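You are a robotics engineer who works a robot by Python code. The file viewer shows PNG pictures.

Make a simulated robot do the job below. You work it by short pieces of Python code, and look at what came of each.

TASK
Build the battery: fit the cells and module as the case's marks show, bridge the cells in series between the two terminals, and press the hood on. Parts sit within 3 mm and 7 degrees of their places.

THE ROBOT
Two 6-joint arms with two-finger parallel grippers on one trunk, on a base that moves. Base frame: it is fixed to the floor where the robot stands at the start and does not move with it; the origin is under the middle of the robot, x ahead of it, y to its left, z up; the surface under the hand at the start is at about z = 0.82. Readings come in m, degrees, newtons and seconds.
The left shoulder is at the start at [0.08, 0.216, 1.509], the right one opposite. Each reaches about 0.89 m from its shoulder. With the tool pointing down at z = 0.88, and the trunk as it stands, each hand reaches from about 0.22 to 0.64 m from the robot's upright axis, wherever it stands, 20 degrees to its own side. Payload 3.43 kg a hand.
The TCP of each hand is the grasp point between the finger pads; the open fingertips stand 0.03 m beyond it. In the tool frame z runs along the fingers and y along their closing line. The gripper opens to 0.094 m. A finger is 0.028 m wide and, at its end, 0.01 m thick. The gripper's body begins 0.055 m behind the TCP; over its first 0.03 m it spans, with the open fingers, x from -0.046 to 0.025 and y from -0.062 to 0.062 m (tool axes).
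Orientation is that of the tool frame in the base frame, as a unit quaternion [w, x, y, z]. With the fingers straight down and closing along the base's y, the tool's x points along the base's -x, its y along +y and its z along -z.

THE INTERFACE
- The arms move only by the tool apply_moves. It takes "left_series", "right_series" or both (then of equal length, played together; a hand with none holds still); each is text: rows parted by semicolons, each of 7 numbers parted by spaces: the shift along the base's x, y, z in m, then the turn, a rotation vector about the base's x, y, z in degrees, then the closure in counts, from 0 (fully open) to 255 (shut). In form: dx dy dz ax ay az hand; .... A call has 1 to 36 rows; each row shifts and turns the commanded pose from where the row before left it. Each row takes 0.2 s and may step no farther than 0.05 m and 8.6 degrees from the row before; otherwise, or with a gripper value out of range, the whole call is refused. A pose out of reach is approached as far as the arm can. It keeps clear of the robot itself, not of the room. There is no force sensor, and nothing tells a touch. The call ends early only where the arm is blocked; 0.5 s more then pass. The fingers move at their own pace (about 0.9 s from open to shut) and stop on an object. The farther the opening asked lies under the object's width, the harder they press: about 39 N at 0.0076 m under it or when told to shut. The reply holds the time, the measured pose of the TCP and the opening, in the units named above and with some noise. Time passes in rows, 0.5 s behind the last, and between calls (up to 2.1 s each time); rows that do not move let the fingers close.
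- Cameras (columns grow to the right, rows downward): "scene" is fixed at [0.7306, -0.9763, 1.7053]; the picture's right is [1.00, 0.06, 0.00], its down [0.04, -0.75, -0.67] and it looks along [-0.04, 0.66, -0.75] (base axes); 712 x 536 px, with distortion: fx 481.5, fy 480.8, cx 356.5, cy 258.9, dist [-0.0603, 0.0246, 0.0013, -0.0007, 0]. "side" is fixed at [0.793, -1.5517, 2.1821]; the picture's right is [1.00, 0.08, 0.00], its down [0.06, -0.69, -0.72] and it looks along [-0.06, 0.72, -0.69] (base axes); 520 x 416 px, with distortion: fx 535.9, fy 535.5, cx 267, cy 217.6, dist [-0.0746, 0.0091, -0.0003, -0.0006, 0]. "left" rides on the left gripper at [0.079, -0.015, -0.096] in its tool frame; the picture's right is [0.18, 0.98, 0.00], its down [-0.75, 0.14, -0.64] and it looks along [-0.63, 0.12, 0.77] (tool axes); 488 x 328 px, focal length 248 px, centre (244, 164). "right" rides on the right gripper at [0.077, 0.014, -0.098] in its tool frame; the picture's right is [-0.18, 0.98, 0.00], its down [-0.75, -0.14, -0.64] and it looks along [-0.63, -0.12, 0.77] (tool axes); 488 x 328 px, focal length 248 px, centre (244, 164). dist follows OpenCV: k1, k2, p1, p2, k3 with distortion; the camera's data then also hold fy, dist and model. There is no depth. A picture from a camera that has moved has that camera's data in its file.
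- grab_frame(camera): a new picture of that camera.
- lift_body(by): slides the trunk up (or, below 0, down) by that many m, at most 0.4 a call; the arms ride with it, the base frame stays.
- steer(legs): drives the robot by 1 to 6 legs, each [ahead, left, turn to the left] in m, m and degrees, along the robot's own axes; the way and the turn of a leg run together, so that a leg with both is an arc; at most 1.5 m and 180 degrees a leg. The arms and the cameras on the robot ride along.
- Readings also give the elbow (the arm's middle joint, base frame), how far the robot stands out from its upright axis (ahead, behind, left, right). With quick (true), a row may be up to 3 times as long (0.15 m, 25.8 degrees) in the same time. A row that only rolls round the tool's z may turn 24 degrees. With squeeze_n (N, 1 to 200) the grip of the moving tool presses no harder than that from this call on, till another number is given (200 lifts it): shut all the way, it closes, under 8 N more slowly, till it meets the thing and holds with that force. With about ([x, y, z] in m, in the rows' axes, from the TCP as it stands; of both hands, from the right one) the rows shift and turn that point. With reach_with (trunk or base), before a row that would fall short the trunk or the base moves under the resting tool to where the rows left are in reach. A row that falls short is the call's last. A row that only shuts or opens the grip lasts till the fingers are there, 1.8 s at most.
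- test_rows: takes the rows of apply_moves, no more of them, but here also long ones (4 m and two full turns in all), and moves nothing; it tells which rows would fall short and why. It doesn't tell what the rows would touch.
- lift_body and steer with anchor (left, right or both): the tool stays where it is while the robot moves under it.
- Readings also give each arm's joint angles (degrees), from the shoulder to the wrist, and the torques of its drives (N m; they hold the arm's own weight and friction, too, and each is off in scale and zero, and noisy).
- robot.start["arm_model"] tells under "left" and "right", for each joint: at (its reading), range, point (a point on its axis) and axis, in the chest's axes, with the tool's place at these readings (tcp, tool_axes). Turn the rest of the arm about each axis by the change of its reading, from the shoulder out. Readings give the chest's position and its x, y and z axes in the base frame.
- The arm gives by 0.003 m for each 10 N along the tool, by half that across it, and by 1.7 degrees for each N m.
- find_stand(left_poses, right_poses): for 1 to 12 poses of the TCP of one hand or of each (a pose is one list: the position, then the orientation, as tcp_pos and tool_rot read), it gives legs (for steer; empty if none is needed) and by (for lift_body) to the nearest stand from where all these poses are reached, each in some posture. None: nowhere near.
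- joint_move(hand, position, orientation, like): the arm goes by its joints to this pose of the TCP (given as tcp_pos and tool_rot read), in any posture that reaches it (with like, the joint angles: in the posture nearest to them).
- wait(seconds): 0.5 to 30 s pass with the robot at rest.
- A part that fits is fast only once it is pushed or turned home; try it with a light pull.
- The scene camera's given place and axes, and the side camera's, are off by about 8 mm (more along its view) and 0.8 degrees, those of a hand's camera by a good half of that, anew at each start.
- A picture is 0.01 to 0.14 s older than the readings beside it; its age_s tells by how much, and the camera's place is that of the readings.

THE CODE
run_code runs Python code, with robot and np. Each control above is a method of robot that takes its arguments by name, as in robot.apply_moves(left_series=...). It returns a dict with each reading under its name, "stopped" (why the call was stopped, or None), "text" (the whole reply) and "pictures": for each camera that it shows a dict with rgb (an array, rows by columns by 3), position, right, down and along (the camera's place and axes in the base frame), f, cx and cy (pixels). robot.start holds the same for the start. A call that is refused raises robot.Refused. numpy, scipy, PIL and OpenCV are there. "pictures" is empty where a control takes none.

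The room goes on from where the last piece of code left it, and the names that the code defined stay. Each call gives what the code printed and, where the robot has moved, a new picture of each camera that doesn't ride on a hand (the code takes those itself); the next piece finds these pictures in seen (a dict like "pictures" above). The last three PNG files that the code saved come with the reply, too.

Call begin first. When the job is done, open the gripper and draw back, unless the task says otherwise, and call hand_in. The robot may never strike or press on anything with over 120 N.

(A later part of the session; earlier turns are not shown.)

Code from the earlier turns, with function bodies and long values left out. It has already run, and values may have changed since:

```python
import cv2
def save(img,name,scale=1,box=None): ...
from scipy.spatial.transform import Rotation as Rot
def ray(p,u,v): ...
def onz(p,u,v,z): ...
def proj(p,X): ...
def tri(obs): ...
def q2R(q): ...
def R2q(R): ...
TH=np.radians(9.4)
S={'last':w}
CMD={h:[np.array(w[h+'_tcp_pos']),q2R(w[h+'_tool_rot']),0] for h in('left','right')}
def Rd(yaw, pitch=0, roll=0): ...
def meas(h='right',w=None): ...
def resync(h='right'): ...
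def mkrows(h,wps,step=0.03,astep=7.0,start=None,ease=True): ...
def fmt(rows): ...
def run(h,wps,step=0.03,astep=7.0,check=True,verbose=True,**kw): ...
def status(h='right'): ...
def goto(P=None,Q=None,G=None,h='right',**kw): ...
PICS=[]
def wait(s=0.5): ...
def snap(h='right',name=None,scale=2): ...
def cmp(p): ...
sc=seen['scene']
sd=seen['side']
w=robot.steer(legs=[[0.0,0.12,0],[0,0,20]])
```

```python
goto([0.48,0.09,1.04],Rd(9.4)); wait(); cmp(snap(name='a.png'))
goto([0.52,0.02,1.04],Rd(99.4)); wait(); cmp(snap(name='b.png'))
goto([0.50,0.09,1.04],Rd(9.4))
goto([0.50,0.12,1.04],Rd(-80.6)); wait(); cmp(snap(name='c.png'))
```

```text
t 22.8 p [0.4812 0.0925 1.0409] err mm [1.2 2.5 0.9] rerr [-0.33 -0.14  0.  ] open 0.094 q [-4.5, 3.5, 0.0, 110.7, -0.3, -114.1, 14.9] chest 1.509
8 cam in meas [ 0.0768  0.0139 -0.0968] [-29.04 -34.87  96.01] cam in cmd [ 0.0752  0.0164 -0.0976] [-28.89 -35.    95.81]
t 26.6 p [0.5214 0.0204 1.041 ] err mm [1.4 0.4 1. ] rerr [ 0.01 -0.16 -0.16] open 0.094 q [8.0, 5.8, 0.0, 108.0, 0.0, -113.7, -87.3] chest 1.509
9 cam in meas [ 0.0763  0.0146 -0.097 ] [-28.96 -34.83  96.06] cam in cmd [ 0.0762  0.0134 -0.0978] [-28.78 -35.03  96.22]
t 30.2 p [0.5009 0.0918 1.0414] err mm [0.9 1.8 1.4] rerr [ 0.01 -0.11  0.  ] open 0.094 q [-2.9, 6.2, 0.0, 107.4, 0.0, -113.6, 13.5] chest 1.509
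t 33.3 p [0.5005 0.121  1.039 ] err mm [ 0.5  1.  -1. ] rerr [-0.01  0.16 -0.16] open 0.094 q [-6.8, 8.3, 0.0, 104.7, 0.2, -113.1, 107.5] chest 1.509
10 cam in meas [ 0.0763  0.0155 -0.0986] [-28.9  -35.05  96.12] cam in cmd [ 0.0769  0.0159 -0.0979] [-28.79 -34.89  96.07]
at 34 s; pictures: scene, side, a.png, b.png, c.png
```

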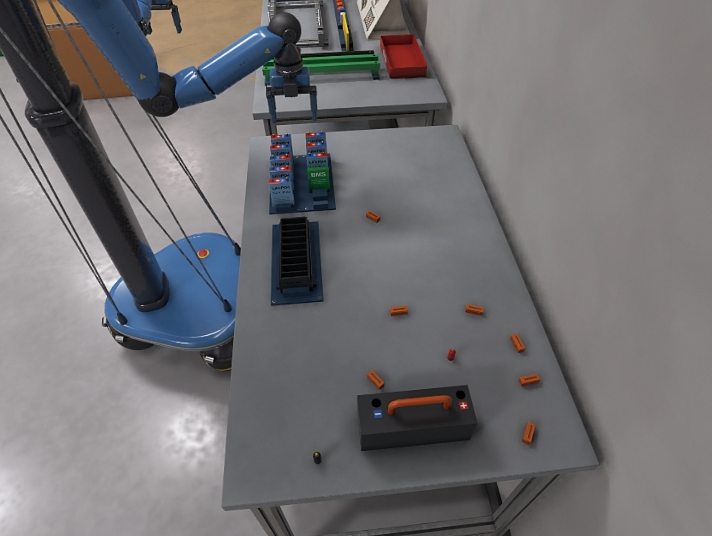

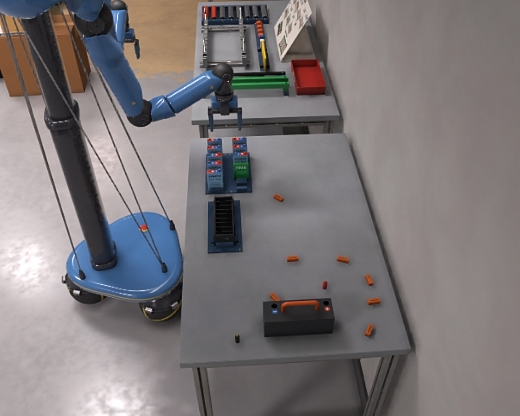

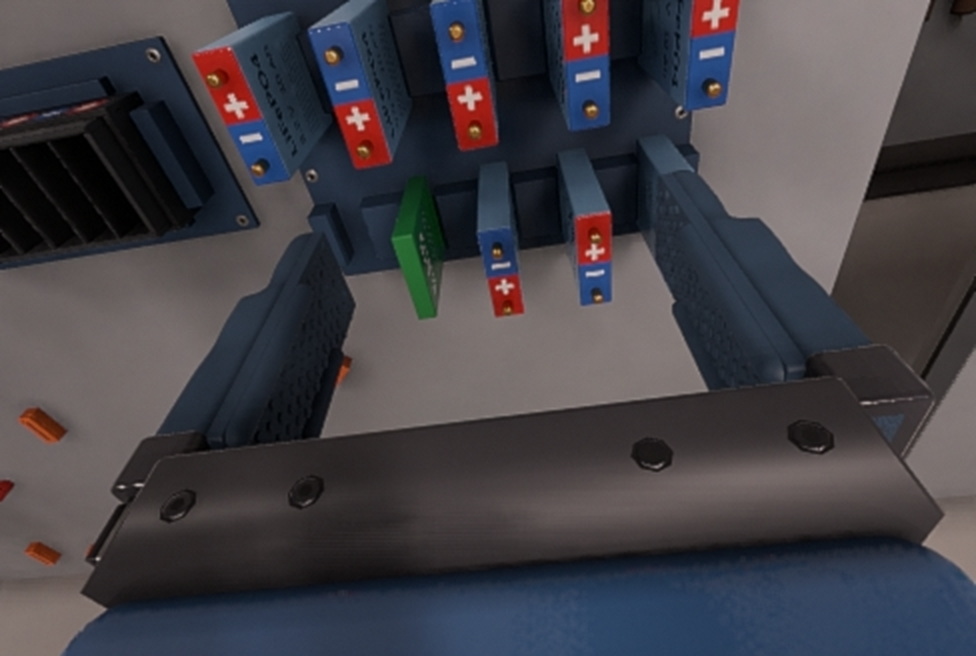

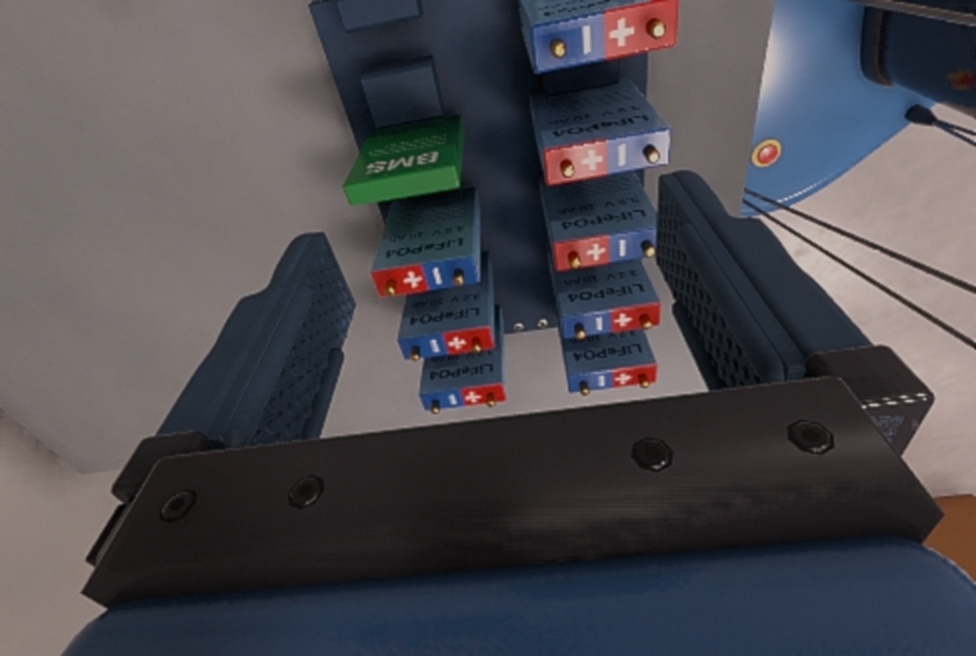

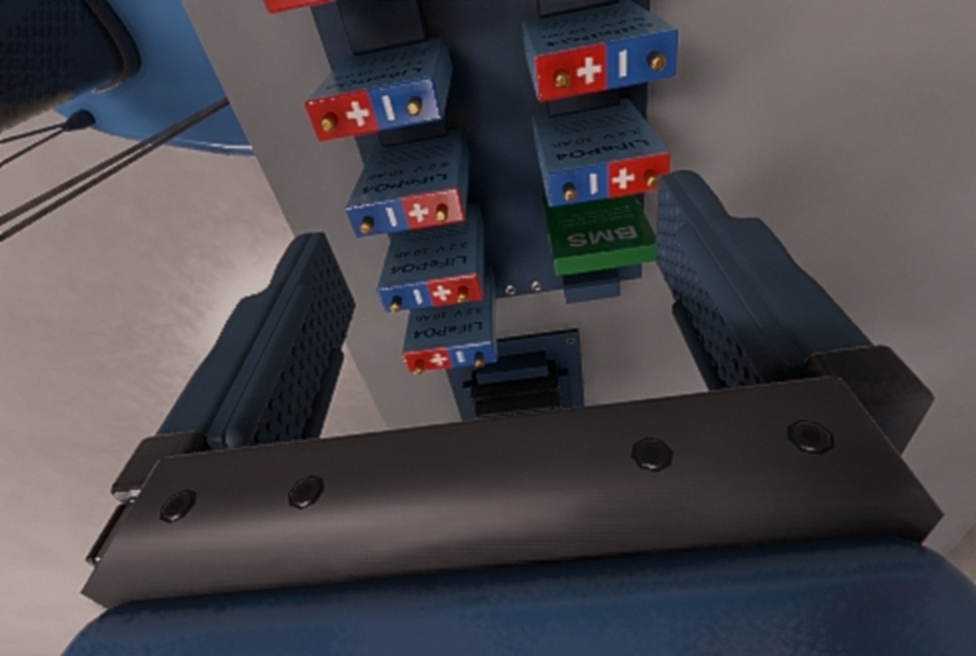

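```python
a,b,c=PICS[8],PICS[9],PICS[10]
def h2(p,u,v,s=2): return (p,(u+0.5)/s-0.5,(v+0.5)/s-0.5)
pts={'A1+':[(a,235,105),(b,622,34),(c,438,359)],'A2+':[(a,358,118),(b,591,160),(c,442,293)],'A3+':[(a,470,98),(b,596,252),(c,419,212)],'A4+':[(a,586,39),(b,623,320),(c,358,114)],
'B1+':[(a,505,287),(b,413,279),(c,623,179)],'B2+':[(a,594,252),(b,457,343),(c,589,70)],'A5+':[(a,715,15),(b,623,378)],
'A2post+':[(a,364,152),(b,568,169),(c,462,297)],'A3post-':[(a,457,31),(b,649,251),(c,366,227)],'A4post-':[(a,591,110),(b,581,334),(c,415,106)],
'A2c':[(a,391,162),(b,549,185),(c,478,276)],'screwR':[(a,311,176),(c,511,290)],'plate':[(a,153,55),(PICS[3],711,14)]}
for k,v in pts.items(): print(k,tri([h2(*x) for x in v]))
```

```text
A1+ (array([ 0.4662, -0.0189,  0.9073]), [array([0.8, 0. ]), array([ 0.7, -0.4]), array([0.3, 0.2])])
A2+ (array([0.4729, 0.0332, 0.9068]), [array([-0.2,  0.3]), array([0.7, 0. ]), array([ 0.4, -0.3])])
A3+ (array([0.4652, 0.0837, 0.9068]), [array([-0.3,  0. ]), array([0.3, 0.1]), array([ 0.2, -0.3])])
A4+ (array([0.4435, 0.1317, 0.9064]), [array([-0.6, -0.1]), array([0.4, 0.3]), array([ 0.5, -0.5])])
B1+ (array([0.5658, 0.099 , 0.9068]), [array([-0.5, -0.2]), array([0.1, 0.3]), array([ 0.3, -0.4])])
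B2+ (array([0.5442, 0.1472, 0.9065]), [array([-0.1,  0.1]), array([ 0.2, -0. ]), array([ 0.2, -0.2])])
A5+ (array([0.4361, 0.183 , 0.9044]), [array([-0.2, -0.3]), array([-0.2,  0.1])])
A2post+ (array([0.485 , 0.0349, 0.9137]), [array([-0.5, -0.6]), array([0.2, 0.4]), array([ 0.6, -0.1])])
A3post- (array([0.4389, 0.0797, 0.9135]), [array([-0.6,  0.4]), array([0.6, 0.2]), array([ 0.3, -0.6])])
A4post- (array([0.4695, 0.1361, 0.9129]), [array([-0.1,  0.2]), array([-0. , -0.1]), array([-0.3, -0.2])])
A2c (array([0.493 , 0.045 , 0.9075]), [array([-0.5,  0.3]), array([-0.2,  0.1]), array([-0.4, -0.4])])
screwR (array([ 0.5173, -0.0101,  0.8528]), [array([ 3.2, -3.7]), array([2.3, 3.2])])
plate (array([ 0.4632, -0.0984,  0.8228]), [array([0.6, 1.4]), array([ 0.2, -1.6])])
at 34 s; pictures: none, as the robot has not moved
```

```python
CAL=[8,9,10]
views=[([0.45,0.10,0.98],Rd(-80.6)),([0.55,0.13,0.98],Rd(-80.6,15)),([0.48,0.12,0.99],Rd(-125)),([0.52,0.10,0.98],Rd(-40,10)),([0.46,0.08,0.97],Rd(9.4,10)),([0.53,0.12,0.97],Rd(9.4,0,10)),([0.50,0.06,0.99],Rd(50,15)),
       ([0.45,0.05,0.97],Rd(99.4)),([0.55,0.10,0.98],Rd(99.4,15)),([0.50,0.08,1.0],Rd(150))]
for P,Q in views:
    try:
        goto(P,Q,verbose=False); wait(); p=snap(); CAL.append(p['id']); cmp(p)
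    except RuntimeError as e: print('skip',P,str(e)[:200])
def montage(ids,name,cols=3,scale=1):
    ims=[PICS[i]['rgb'] if isinstance(i,(int,np.integer)) else i for i in ids]
    H=max(i.shape[0] for i in ims);W=max(i.shape[1] for i in ims)
    rows=(len(ims)+cols-1)//cols
    M=np.zeros((rows*H,cols*W,3),np.uint8)
    for k,im in enumerate(ims): M[k//cols*H:k//cols*H+im.shape[0],k%cols*W:k%cols*W+im.shape[1]]=im
    save(M,name,scale)
montage(CAL[3:],'a.png')
```

```text
11 cam in meas [ 0.0782  0.0153 -0.0953] [-28.95 -35.07  95.98] cam in cmd [ 0.0769  0.0173 -0.0965] [-28.86 -34.88  95.85]
12 cam in meas [ 0.077   0.0143 -0.0978] [-28.94 -34.7   95.95] cam in cmd [ 0.078   0.0161 -0.1   ] [-29.09 -34.85  96.33]
13 cam in meas [ 0.0769  0.0148 -0.0967] [-29.06 -34.87  96.1 ] cam in cmd [ 0.0778  0.0135 -0.097 ] [-28.61 -34.75  96.06]
14 cam in meas [ 0.0767  0.014  -0.098 ] [-28.89 -34.91  96.2 ] cam in cmd [ 0.0765  0.0157 -0.0973] [-29.07 -34.79  96.17]
15 cam in meas [ 0.0746  0.017  -0.0976] [-29.02 -34.89  96.07] cam in cmd [ 0.0754  0.0172 -0.097 ] [-28.82 -34.88  96.14]
16 cam in meas [ 0.0756  0.0164 -0.0966] [-29.03 -35.02  95.95] cam in cmd [ 0.0741  0.0171 -0.0975] [-28.86 -34.8   96.19]
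17 cam in meas [ 0.0757  0.0145 -0.0981] [-28.87 -34.8   96.1 ] cam in cmd [ 0.074   0.0152 -0.0981] [-28.88 -34.9   96.37]
18 cam in meas [ 0.0777  0.0144 -0.0947] [-29.12 -35.01  96.07] cam in cmd [ 0.076   0.0129 -0.0967] [-28.82 -34.69  96.33]
19 cam in meas [ 0.076   0.0129 -0.0979] [-29.29 -34.82  95.93] cam in cmd [ 0.0744  0.0125 -0.099 ] [-28.79 -34.94  96.21]
20 cam in meas [ 0.0774  0.0129 -0.0972] [-28.79 -34.83  95.99] cam in cmd [ 0.0772  0.0109 -0.0977] [-28.96 -34.79  96.04]
at 58 s; pictures: scene, side, a.png
```

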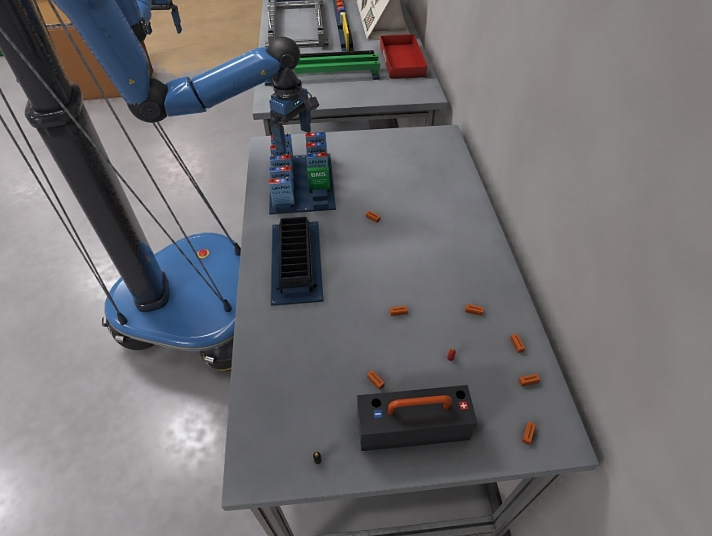

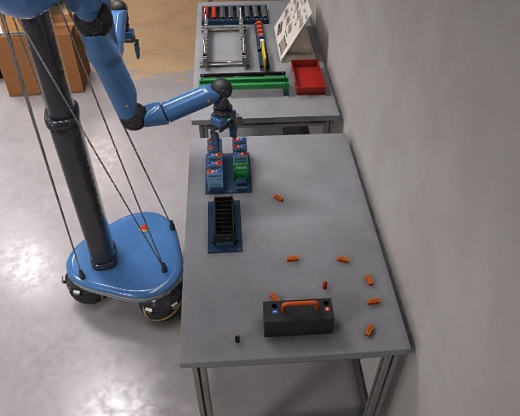

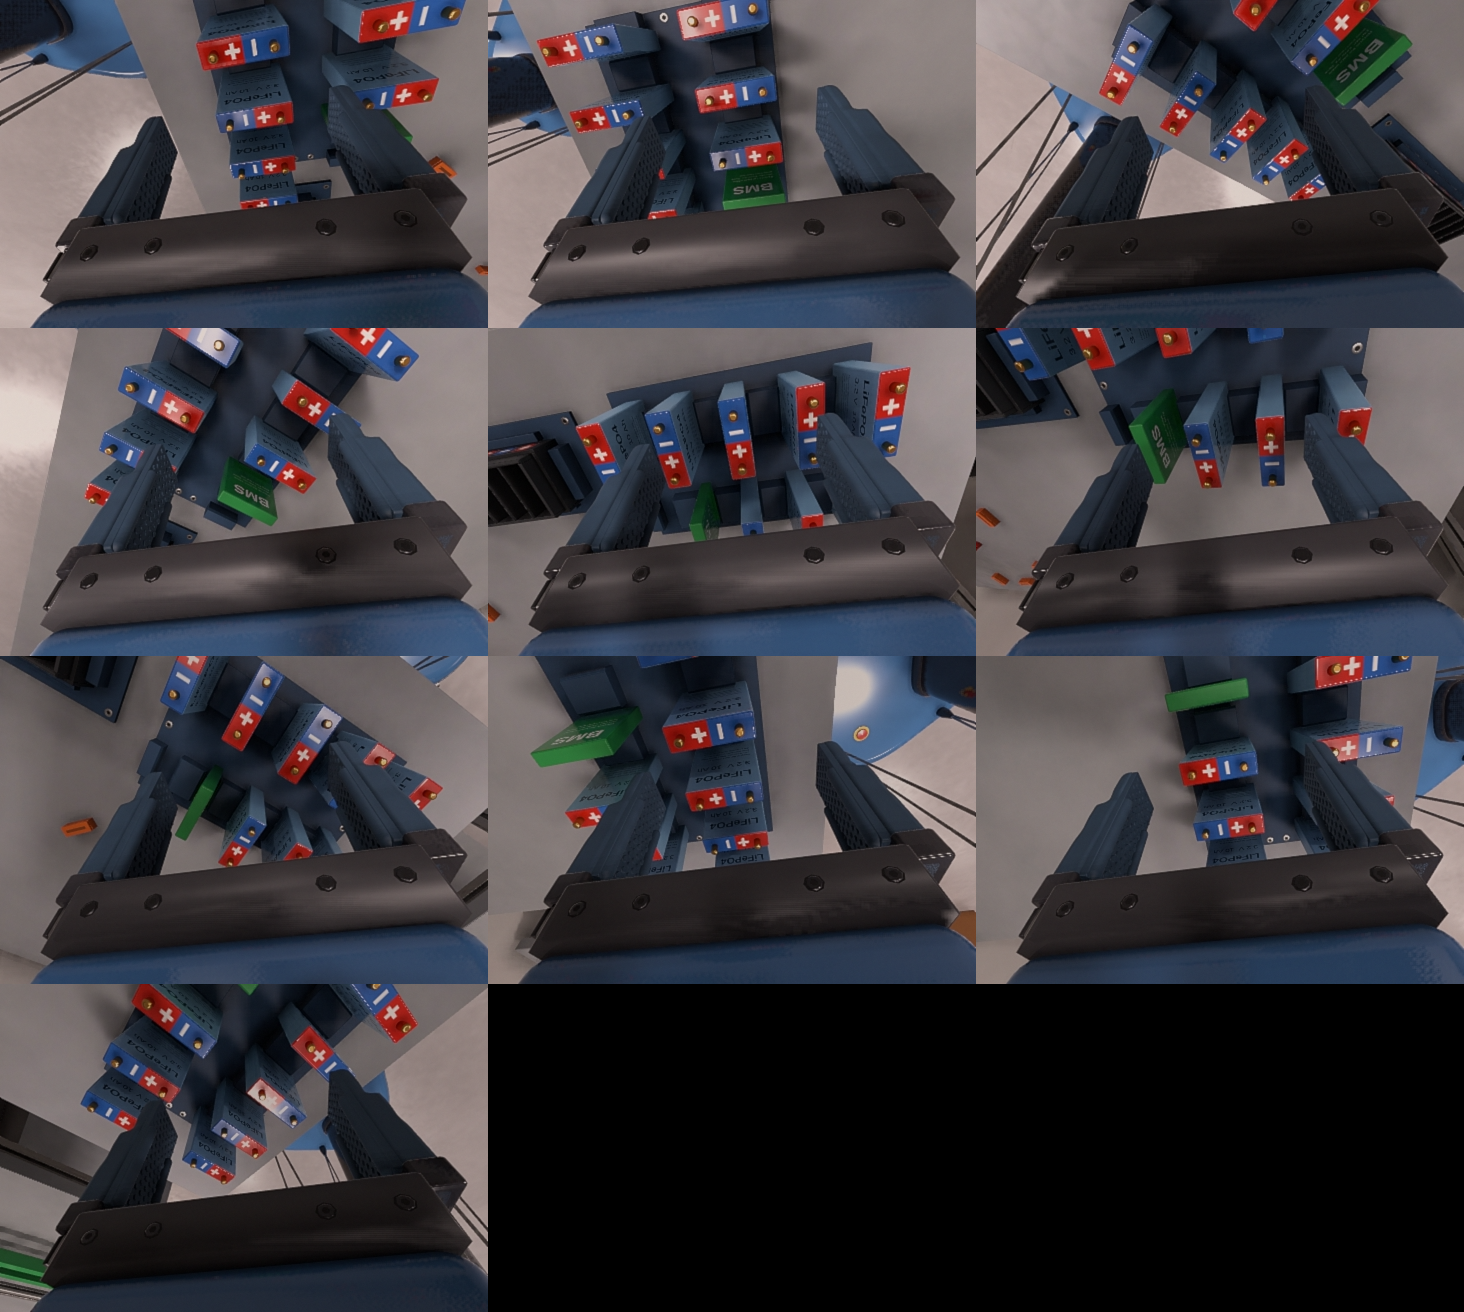

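```python
from scipy.optimize import least_squares
from scipy import ndimage as ndi
def ortho(p,c,yaw,wx,wy,res=0.00025,order=cv2.INTER_CUBIC):
    # image rows along x' (down = +x'), columns along y' (right=+y') -> true view from above
    t=np.radians(yaw);ex=np.array([np.cos(t),np.sin(t),0]);ey=np.array([-np.sin(t),np.cos(t),0])
    xs=(np.arange(int(round(wx/res))+1)*res-wx/2); ys=(np.arange(int(round(wy/res))+1)*res-wy/2)
    X=np.array(c)+xs[:,None,None]*ex+ys[None,:,None]*ey
    uv=proj(p,X.reshape(-1,3)).reshape(len(xs),len(ys),2).astype(np.float32)
    return cv2.remap(p['rgb'],uv[...,0],uv[...,1],order),X,uv
GM=np.zeros((328,488),np.uint8)
cv2.fillPoly(GM,[np.array([(0,328),(40,295),(55,240),(80,205),(145,115),(165,113),(180,152),(174,180),(163,215),(352,192),(334,152),(326,130),(327,85),(348,83),(385,107),(437,170),(470,195),(474,260),(488,290),(488,328)],np.int32)],1)
ex=np.array([np.cos(TH),np.sin(TH),0]);ey=np.array([-np.sin(TH),np.cos(TH),0]);ez=np.array([0,0,1.])
plus0={'A1':([0.4662,-0.0189],-1),'A2':([0.4729,0.0332],1),'A3':([0.4652,0.0837],1),'A4':([0.4435,0.1317],-1),'A5':([0.4355,0.182],-1),'B1':([0.5658,0.099],1),'B2':([0.5442,0.1472],-1),'B3':([0.536,0.1975],-1)}
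F0={}
for k,(xy,s) in plus0.items():
    F0[k+'+']=np.r_[xy,0.9067]; F0[k+'-']=np.r_[xy,0.9067]-s*0.0135*ex
def detect(p,X0,thr=0.5):
    im,X,uv=ortho(p,X0,9.4,0.02,0.02,0.0002)
    cu=uv[15:-15,15:-15]
    if cu[...,0].min()<1 or cu[...,0].max()>486 or cu[...,1].min()<1 or cu[...,1].max()>326: return None
    if GM[cu[...,1].astype(int),cu[...,0].astype(int)].any(): return None
    g=im.astype(float); g=g@np.array([0.3,0.59,0.11])
    g=ndi.gaussian_filter(g,1)
    lo=np.percentile(g[20:-20,20:-20],25); hi=np.percentile(g[25:-25,25:-25],97)
    if hi-lo<35: return None
    m=g>lo+thr*(hi-lo); lab,n=ndi.label(m)
    best=None
    for i in range(1,n+1):
        mm=lab==i; A=mm.sum()*0.04
        c=np.array(ndi.center_of_mass(mm)); d=np.linalg.norm(c-50)*0.2
        if 15<A<90 and d<3.5 and not(mm[0].any() or mm[-1].any() or mm[:,0].any() or mm[:,-1].any()):
            if best is None or d<best[0]: best=(d,mm,A)
    if best is None: return None
    mm=ndi.binary_dilation(best[1],iterations=3); wt=np.clip((g-lo)/(hi-lo)-0.25,0,0.5)*mm
    Xc=(X*wt[...,None]).sum((0,1))/wt.sum()
    return proj(p,Xc)[0],best[2]
OBS=[]
for i in CAL:
    for k,X0 in F0.items():
        d=detect(PICS[i],X0)
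        if d is not None: OBS.append((i,k,d[0],d[1]))
print(len(OBS)); print(np.round([o[3] for o in OBS if '+' in o[1]])); print(np.round([o[3] for o in OBS if '-' in o[1]]))
def camRt(p): return Rot.from_matrix(np.array([p['right'],p['down'],p['along']]).T),np.array(p['position'])
rel=[(p['R'].inv()*camRt(p)[0],p['R'].inv().apply(p['position']-p['tcp'])) for p in PICS]
Rm0=Rot.concatenate([r_[0] for r_ in rel]).mean(); tm0=np.mean([r_[1] for r_ in rel],0); print(tm0,np.std([r_[1] for r_ in rel],0),Rm0.as_rotvec(degrees=True))
keys=sorted(set(o[1] for o in OBS))
def toolpose(p,src):
    if src=='meas': return p['R'],p['tcp']
    if src=='cmd': return p['cmd'][1],p['cmd'][0]
    Rc,tc=camRt(p); R=Rc*Rm0.inv(); return R,tc-R.apply(tm0)
def fit(src,intr=False):
    TP={i:toolpose(PICS[i],src) for i in CAL}
    def res(x):
        Rm=Rm0*Rot.from_rotvec(x[:3]); tm=tm0+x[3:6]; f=248.4+(x[6] if intr else 0); cx=244+(x[7] if intr else -0.5); cy=164+(x[8] if intr else -0.5)
        Xs=dict(zip(keys,x[9:].reshape(-1,3))); out=[]
        for i,k,uv,_ in OBS:
            R,t=TP[i]; c=(R*Rm).inv().apply(Xs[k]-t-R.apply(tm)); out.append([cx+f*c[0]/c[2]-uv[0],cy+f*c[1]/c[2]-uv[1]])
        return np.r_[np.ravel(out),x[6:9]*0.01]
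    x0=np.r_[np.zeros(9),np.concatenate([F0[k] for k in keys])]
    s=least_squares(res,x0,loss='soft_l1',f_scale=0.4,x_scale='jac')
    print(src,'rms',np.sqrt(np.mean(s.fun**2)),'med',np.median(np.abs(s.fun)),'rot',np.degrees(s.x[:3]),'t',s.x[3:6]*1000,s.x[6:9])
    return s
for src in('meas','cmd','cam'): s=fit(src)
s=fit('cam',True)
```

```text
111
[51. 49. 48. 47. 50. 49. 45. 49. 44. 47. 51. 51. 52. 57. 51. 52. 45. 48. 49. 48. 47. 45. 49. 48. 48. 49. 49. 47. 50. 47. 49. 47. 48. 46. 46. 44. 49. 48. 49.
 48. 49. 46. 42. 48. 48. 49. 47. 48. 48. 49. 46. 49. 47. 46. 51. 46. 47.]
[29. 28. 28. 29. 28. 28. 29. 26. 29. 27. 30. 34. 30. 34. 32. 32. 28. 29. 29. 29. 27. 27. 28. 27. 30. 27. 28. 29. 29. 28. 27. 28. 27. 28. 28. 29. 28. 27. 28.
 28. 29. 29. 29. 27. 26. 28. 26. 29. 28. 29. 28. 28. 28. 29.]
[ 0.0767  0.0144 -0.0967] [0.0008 0.001  0.0011] [-29.0351 -34.9223  96.0431]
meas rms 1.000559673576355 med 0.4908409908540534 rot [-0.2127  1.0511  0.4083] t [ 0.5853 -5.2995 -5.2282] [ 0. -0.  0.]
cmd rms 0.7287219259474426 med 0.32272399404445196 rot [0.0113 0.8096 0.2608] t [-1.1799 -4.7993 -4.4567] [-0.  0.  0.]
cam rms 0.5278500834767818 med 0.273061904507756 rot [0.131  1.1009 0.2296] t [-1.2981 -5.5317 -0.5229] [ 0.  0. -0.]
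cam rms 0.5114697686182397 med 0.25571337347821554 rot [0.8636 1.0162 0.1845] t [-3.3548 -5.7521  3.2403] [-4.2243 -0.8297 -4.4282]
at 58 s; pictures: none, as the robot has not moved
```

```python
def ba(OBS,src='cam',sp=0.0005,sr=0.1,spx=0.15,intr=False,X0=None,mp=(0.6,0.005)):
    ids=sorted(set(o[0] for o in OBS)); keys=sorted(set(o[1] for o in OBS))
    TP=[toolpose(PICS[i],src) for i in ids]
    TR=Rot.concatenate([t[0] for t in TP]); Tt=np.array([t[1] for t in TP])
    ii=np.array([ids.index(o[0]) for o in OBS]); kk=np.array([keys.index(o[1]) for o in OBS]); uv=np.array([o[2] for o in OBS])
    n=len(ids); m=len(keys)
    def res(x,raw=False):
        Rm=Rm0*Rot.from_rotvec(x[:3]); tm=tm0+x[3:6]; f=248.4+x[6]; cx=243.5+x[7]; cy=163.5+x[8]
        Xs=x[9:9+3*m].reshape(-1,3); d=x[9+3*m:].reshape(-1,6)
        R=Rot.from_rotvec(d[:,3:])*TR; t=Tt+d[:,:3]
        Rc=R*Rm; tc=t+R.apply(tm)
        c=Rc[ii].inv().apply(Xs[kk]-tc[ii]); e=np.c_[cx+f*c[:,0]/c[:,2],cy+f*c[:,1]/c[:,2]]-uv
        if raw: return e,d,Xs
        e=e/spx; e=e/np.sqrt(np.sqrt(1+(e/2)**2))
        return np.r_[e.ravel(),(d[:,:3]/sp).ravel(),(d[:,3:]/np.radians(sr)).ravel(),x[6:9]/(3 if intr else 0.01),x[:3]/np.radians(mp[0]),x[3:6]/mp[1]]
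    x0=np.r_[np.zeros(9),np.concatenate([(X0 or F0)[k] for k in keys]),np.zeros(6*n)]
    s=least_squares(res,x0,x_scale='jac')
    e,d,Xs=res(s.x,True); C=np.linalg.inv(s.jac.T@s.jac); sd_=np.sqrt(np.diag(C))
    print(src,'cost',round(s.cost,1),'px rms',np.sqrt((e**2).mean()).round(3),'rot',np.degrees(s.x[:3]).round(2),np.degrees(sd_[:3]).round(2),'t',(s.x[3:6]*1000).round(2),(sd_[3:6]*1000).round(2),'intr',s.x[6:9].round(2),'d std mm',(d[:,:3].std(0)*1000).round(2),'deg',np.degrees(d[:,3:].std(0)).round(3))
    return s,dict(zip(keys,Xs)),dict(zip(ids,d))
for src in('meas','cmd','cam'): s,Xs,D=ba(OBS,src,0.001,0.15)
for i,d in D.items(): print(i,(d[:3]*1000).round(2),np.degrees(d[3:]).round(2),PICS[i]['q'])
for k,v in Xs.items(): print(k,v)
s,Xs,D=ba(OBS,'cam',0.001,0.15,intr=True)
```

```text
meas cost 33.5 px rms 0.068 rot [-0.12  0.47  0.07] [0.07 0.19 0.25] t [-0.23 -2.98 -4.66] [0.67 0.59 2.23] intr [ 0. -0. -0.] d std mm [0.7  0.77 0.68] deg [0.039 0.03  0.064]
cmd cost 37.8 px rms 0.072 rot [-0.05  0.42  0.05] [0.07 0.19 0.25] t [-0.94 -3.02 -3.77] [0.66 0.59 2.22] intr [ 0.  0. -0.] d std mm [0.67 0.6  0.57] deg [0.047 0.035 0.145]
cam cost 28.5 px rms 0.069 rot [-0.18  0.48  0.13] [0.07 0.19 0.25] t [-0.16 -3.02 -1.75] [0.67 0.59 2.23] intr [ 0. -0. -0.] d std mm [0.57 0.48 0.59] deg [0.028 0.031 0.045]
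8 [-0.21  0.45 -0.26] [-0.    0.01  0.02] [-4.4, 3.5, 0.0, 110.6, -0.2, -114.2, 14.8]
9 [-0.71  0.2   0.33] [0.04 0.01 0.02] [8.0, 5.8, 0.0, 107.9, 0.0, -113.7, -87.2]
10 [ 0.76  0.72 -0.32] [ 0.01 -0.02  0.08] [-6.8, 8.2, 0.0, 104.8, 0.2, -113.1, 107.4]
11 [-0.52  0.1   0.56] [ 0.06 -0.04 -0.07] [-7.4, -1.9, 0.0, 105.8, 0.2, -103.9, 108.0]
12 [ 0.09 -0.14 -1.37] [ 0.    0.01 -0.03] [1.6, 12.2, 0.0, 87.7, 14.8, -97.2, 101.5]
13 [ 0.24 -0.12  0.83] [-0.03  0.    0.02] [-8.3, 3.5, 0.0, 101.6, 0.2, -104.8, 153.4]
14 [ 0.95 -0.18 -0.07] [ 0.01 -0.04  0.  ] [1.3, 10.5, 0.0, 90.3, 9.0, -105.7, 60.8]
15 [ 0.14 -0.91 -0.29] [-0.02 -0.02 -0.02] [-2.7, 3.2, 0.0, 97.6, 2.4, -110.5, 14.1]
16 [-1.2  -0.13  0.82] [ 0.01  0.05 -0.1 ] [-9.7, 12.4, 0.0, 86.0, -9.5, -101.9, 18.8]
17 [ 0.21 -0.86 -0.49] [-0.04 -0.04  0.02] [-2.5, 10.0, 0.0, 92.1, -7.7, -115.2, -29.7]
18 [-0.05  0.63  0.55] [-0.    0.    0.04] [0.0, -5.2, 0.0, 107.5, -0.3, -102.4, -79.3]
19 [ 0.51 -0.11 -0.15] [-0.02 -0.02  0.02] [-8.4, 14.7, 0.0, 84.1, -14.7, -103.3, -73.6]
20 [-0.2   0.35 -0.14] [0.03 0.06 0.01] [-1.8, 4.4, 0.0, 102.3, -0.1, -106.6, -128.3]
A1+ [ 0.4675 -0.0177  0.912 ]
A1- [ 0.4812 -0.0155  0.912 ]
A2+ [0.4735 0.0341 0.912 ]
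A2- [0.4598 0.032  0.9121]
A3+ [0.4657 0.0838 0.912 ]
A3- [0.452  0.0817 0.912 ]
A4+ [0.4441 0.1313 0.912 ]
A4- [0.4578 0.1335 0.912 ]
A5+ [0.4363 0.1811 0.9121]
A5- [0.45   0.1833 0.9119]
B1+ [0.5652 0.0994 0.912 ]
B1- [0.5514 0.0973 0.9119]
B2+ [0.5435 0.147  0.912 ]
B2- [0.5573 0.1492 0.9121]
B3+ [0.5357 0.1967 0.912 ]
B3- [0.5495 0.1988 0.912 ]
cam cost 28.5 px rms 0.069 rot [-0.17  0.47  0.13] [0.25 0.19 0.25] t [-0.12 -3.03 -1.77] [0.91 0.61 2.37] intr [ 0.1  -0.05 -0.06] d std mm [0.57 0.48 0.59] deg [0.029 0.031 0.044]
at 58 s; pictures: none, as the robot has not moved
```

```python
CASE=[]
views=[([0.53,-0.06,1.0],Rd(99)),([0.55,-0.20,0.97],Rd(99)),([0.55,-0.27,0.96],Rd(99)),([0.54,-0.24,0.96],Rd(50,10)),([0.51,-0.2,0.96],Rd(9,20)),([0.47,-0.2,0.94],Rd(9)),([0.50,-0.10,0.99],Rd(9,10)),([0.52,-0.18,0.97],Rd(-40,10)),([0.53,-0.14,0.97],Rd(-81)),([0.54,-0.22,0.96],Rd(-81,10)),([0.55,-0.2,0.97],Rd(-130)),([0.52,-0.05,1.0],Rd(-81,10))]
for P,Q in views:
    try:
        goto(P,Q,verbose=False); wait(); p=snap(); CASE.append(p['id'])
    except RuntimeError as e: print('skip',P,str(e)[:200])
print(CASE)
def gam(im,g=0.55): return (255*(im/255.)**g).astype(np.uint8)
montage([gam(PICS[i]['rgb']) for i in CASE],'a.png')
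```

```text
[21, 22, 23, 24, 25, 26, 27, 28, 29, 30, 31, 32]
at 85 s; pictures: scene, side, a.png
```

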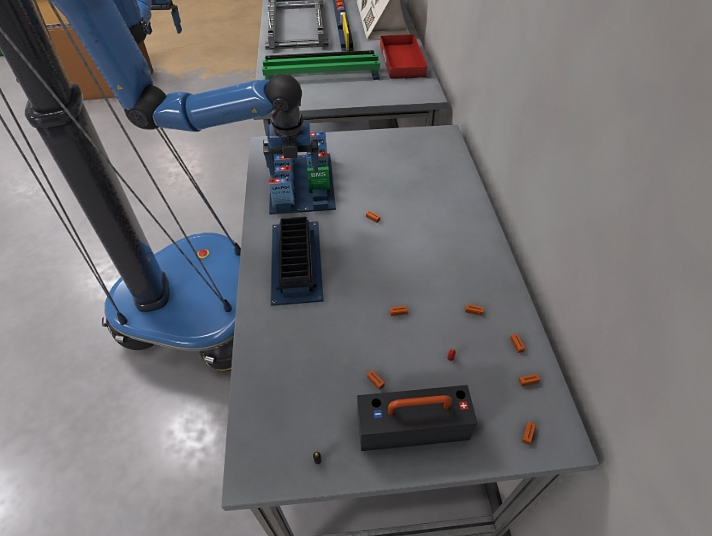

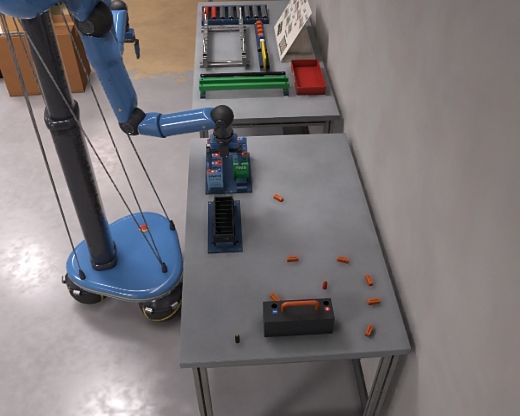

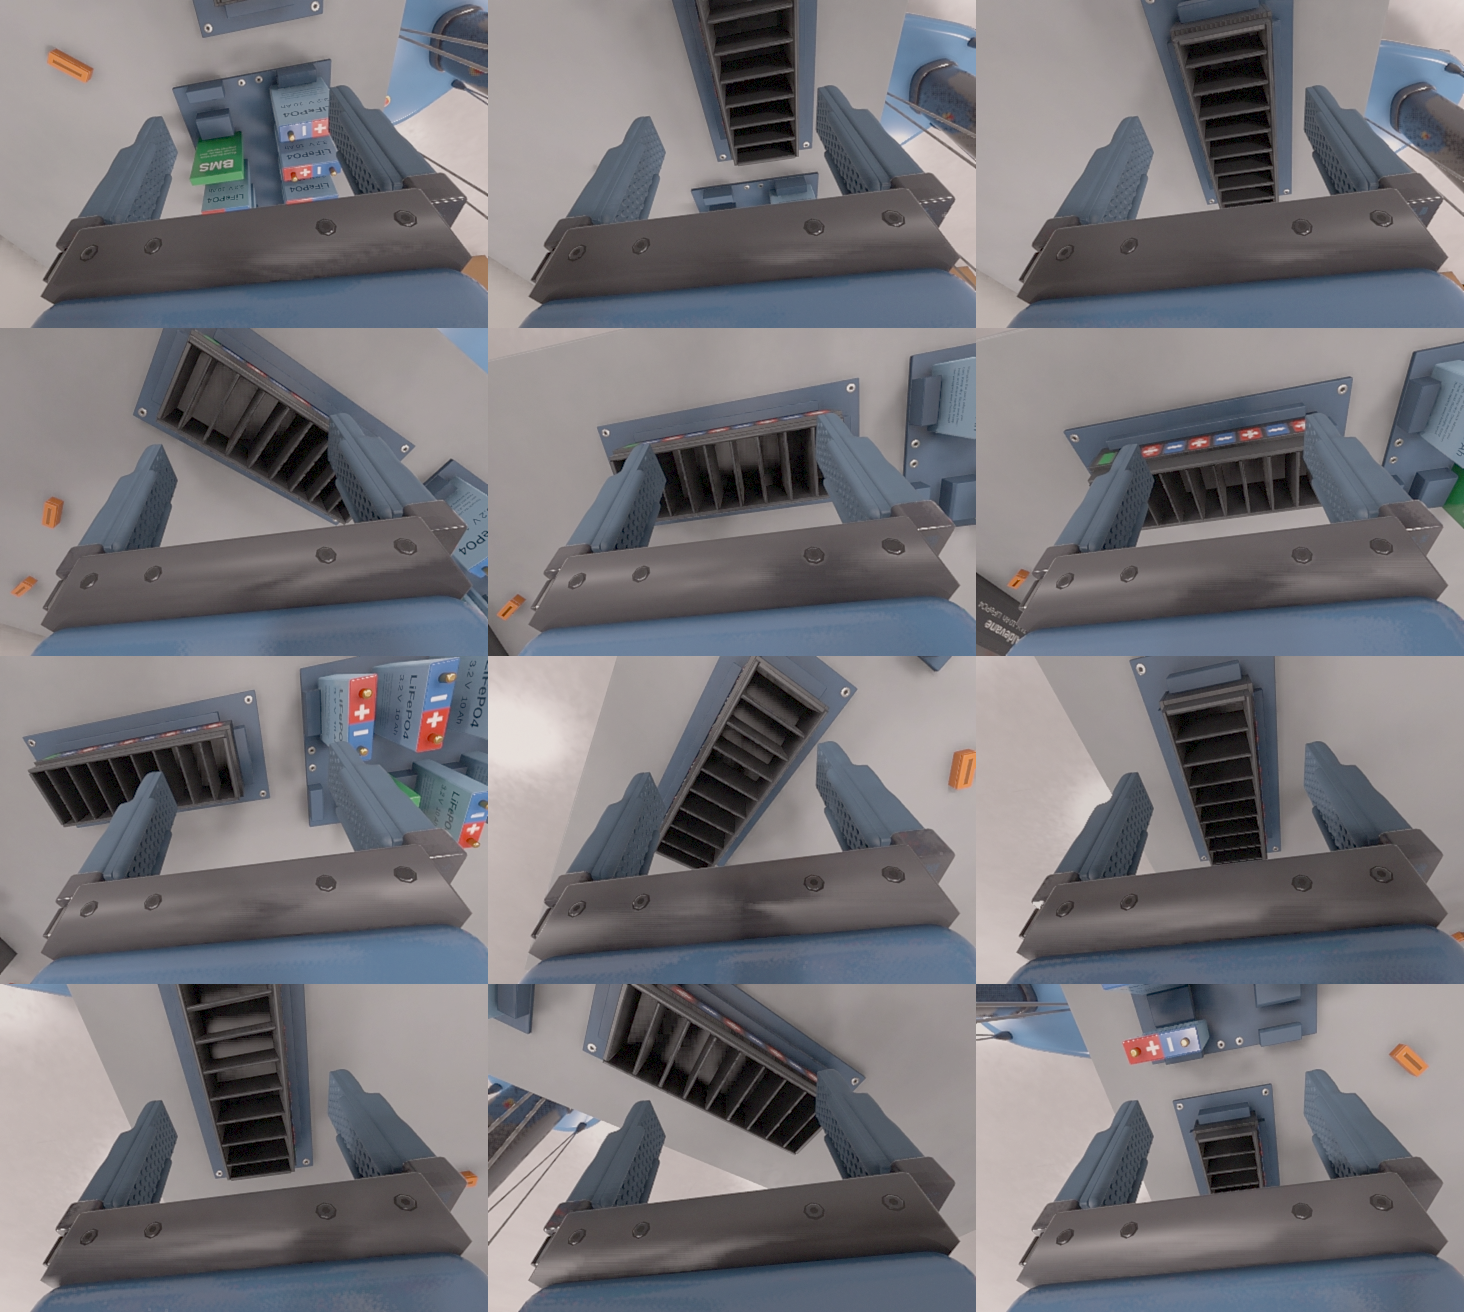

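```python
save(gam(PICS[26]['rgb']),'a.png',4,(60,30,420,220))
save(gam(PICS[23]['rgb']),'b.png',5,(150,0,340,220))
save(gam(PICS[31]['rgb']),'c.png',4,(80,0,400,190))
```

```text
at 85 s; pictures: a.png, b.png, c.png
```

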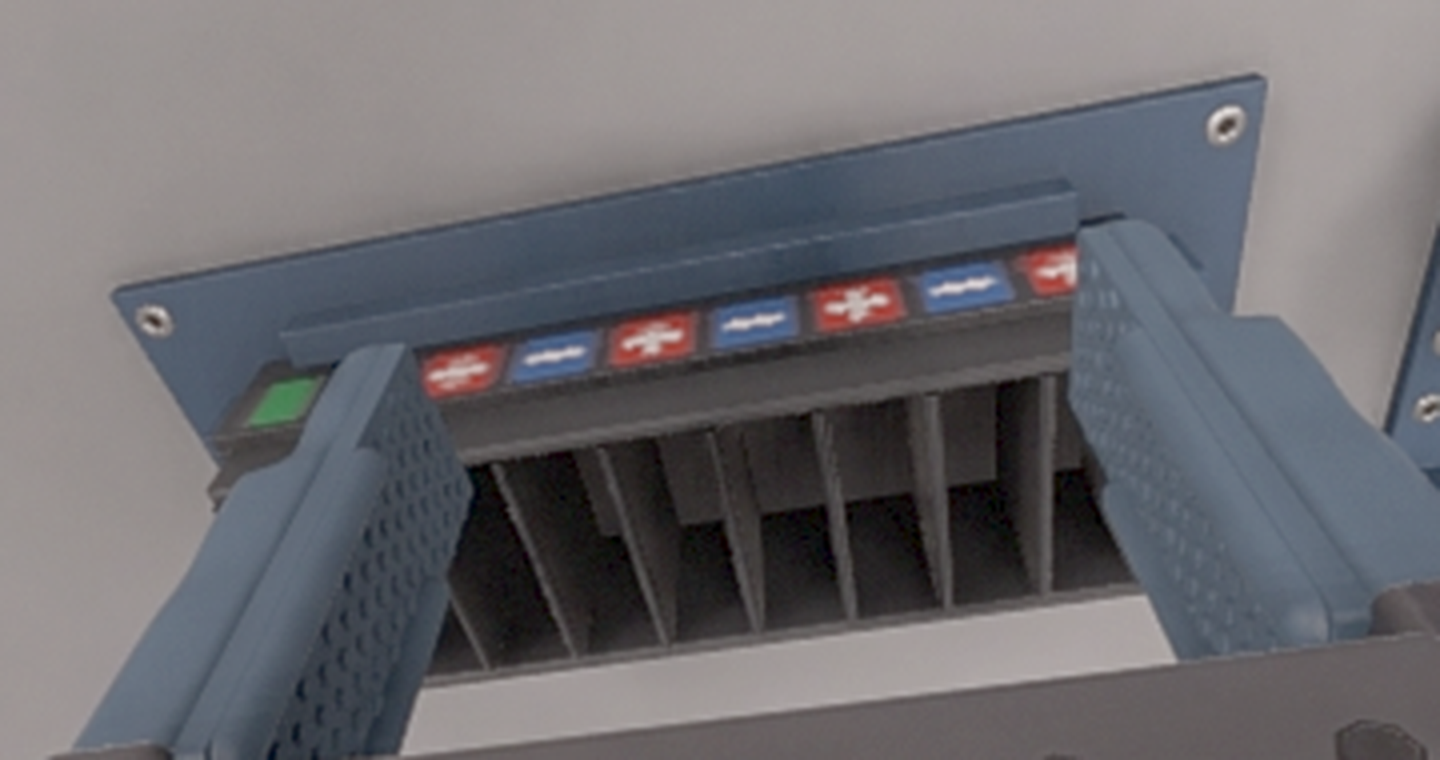

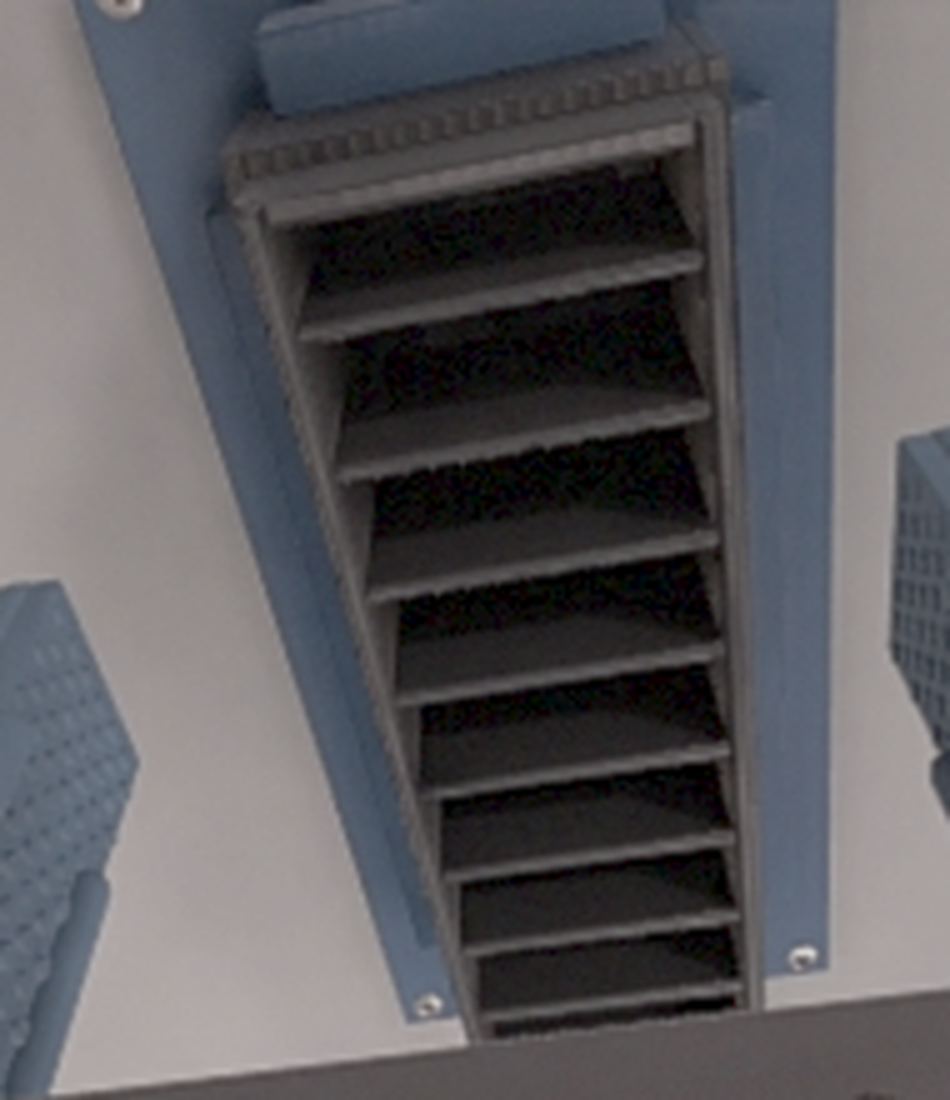

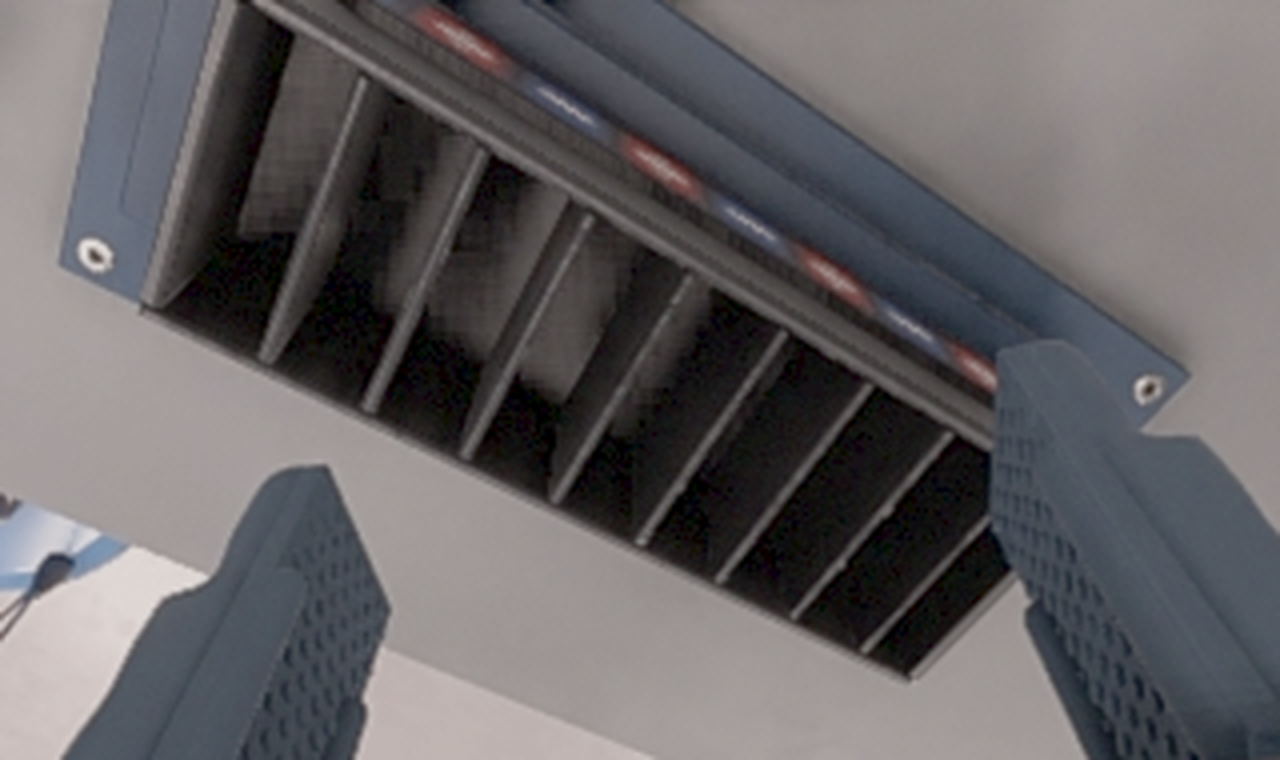

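```python
def toolpose(p,src):
    if src=='meas': return p['R'],p['tcp']
    if src=='cmd': return p['cmd'][1],p['cmd'][0]
    Rc,tc=camRt(p); R=Rc*Rm0.inv(); t=tc-R.apply(tm0)
    if src=='cam': return R,t
    return Rot.concatenate([R,p['R']]).mean(),(t+p['tcp'])/2
s,Xs,D=ba(OBS,'avg',0.0005,0.06)
MOUNT=[Rm0*Rot.from_rotvec(s.x[:3]),tm0+s.x[3:6]]
def campose(p,R,t):
    Rc=(R*MOUNT[0]).as_matrix(); q=dict(p); q.update(position=t+R.apply(MOUNT[1]),right=Rc[:,0],down=Rc[:,1],along=Rc[:,2],cx=243.5,cy=163.5,tR=R,tp=t); return q
def cal(p,d=None):
    if isinstance(p,(int,np.integer)): p=PICS[p]
    R,t=toolpose(p,'avg')
    if d is not None: R=Rot.from_rotvec(d[3:])*R; t=t+d[:3]
    return campose(p,R,t)
C=cal
scr={'S1':[(26,60+152/4,30+320/4),(25,118,104),(27,30,86)],'S2':[(26,60+1225/4,30+124/4),(25,362,59),(21,314,7),(27,248,43)],'S3':[(21,208,29),(22,235,157),(27,264,137),(32,288,108)],'S4':[(24,142,84),(30,306,178),(31,366,97)],
'S5':[(21,258,79),(32,245,60)],'S6':[(21,242,83),(32,263,57)]}
for k,v in scr.items():
    X,e=tri([(cal(i),u,v_) for i,u,v_ in v]); print(k,X,e); F0[k]=X
```

```text
avg cost 41.6 px rms 0.073 rot [-0.16  0.57  0.04] [0.05 0.11 0.15] t [-0.13 -3.29 -3.48] [0.37 0.36 1.23] intr [ 0. -0. -0.] d std mm [0.5  0.45 0.39] deg [0.015 0.013 0.025]
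S1 [ 0.503  -0.3373  0.8279] [array([0.4, 0.1]), array([-0.7, -0.3]), array([0.4, 0.1])]
S2 [ 0.4655 -0.0962  0.8247] [array([-1.1,  0.1]), array([0.6, 0.4]), array([ 0.8, -0.5]), array([0.6, 0.2])]
S3 [ 0.5675 -0.0799  0.8274] [array([1. , 0.2]), array([0. , 0.3]), array([-0.9, -0.1]), array([ 1. , -0.6])]
S4 [ 0.607  -0.3213  0.8279] [array([ 0.4, -0.2]), array([ 0.2, -0.4]), array([0.6, 0.4])]
S5 [ 0.5178 -0.0276  0.8246] [array([ 0.5, -0. ]), array([ 0.5, -0. ])]
S6 [ 0.5364 -0.0247  0.8277] [array([-0.,  0.]), array([-0.,  0.])]
at 85 s; pictures: none, as the robot has not moved
```

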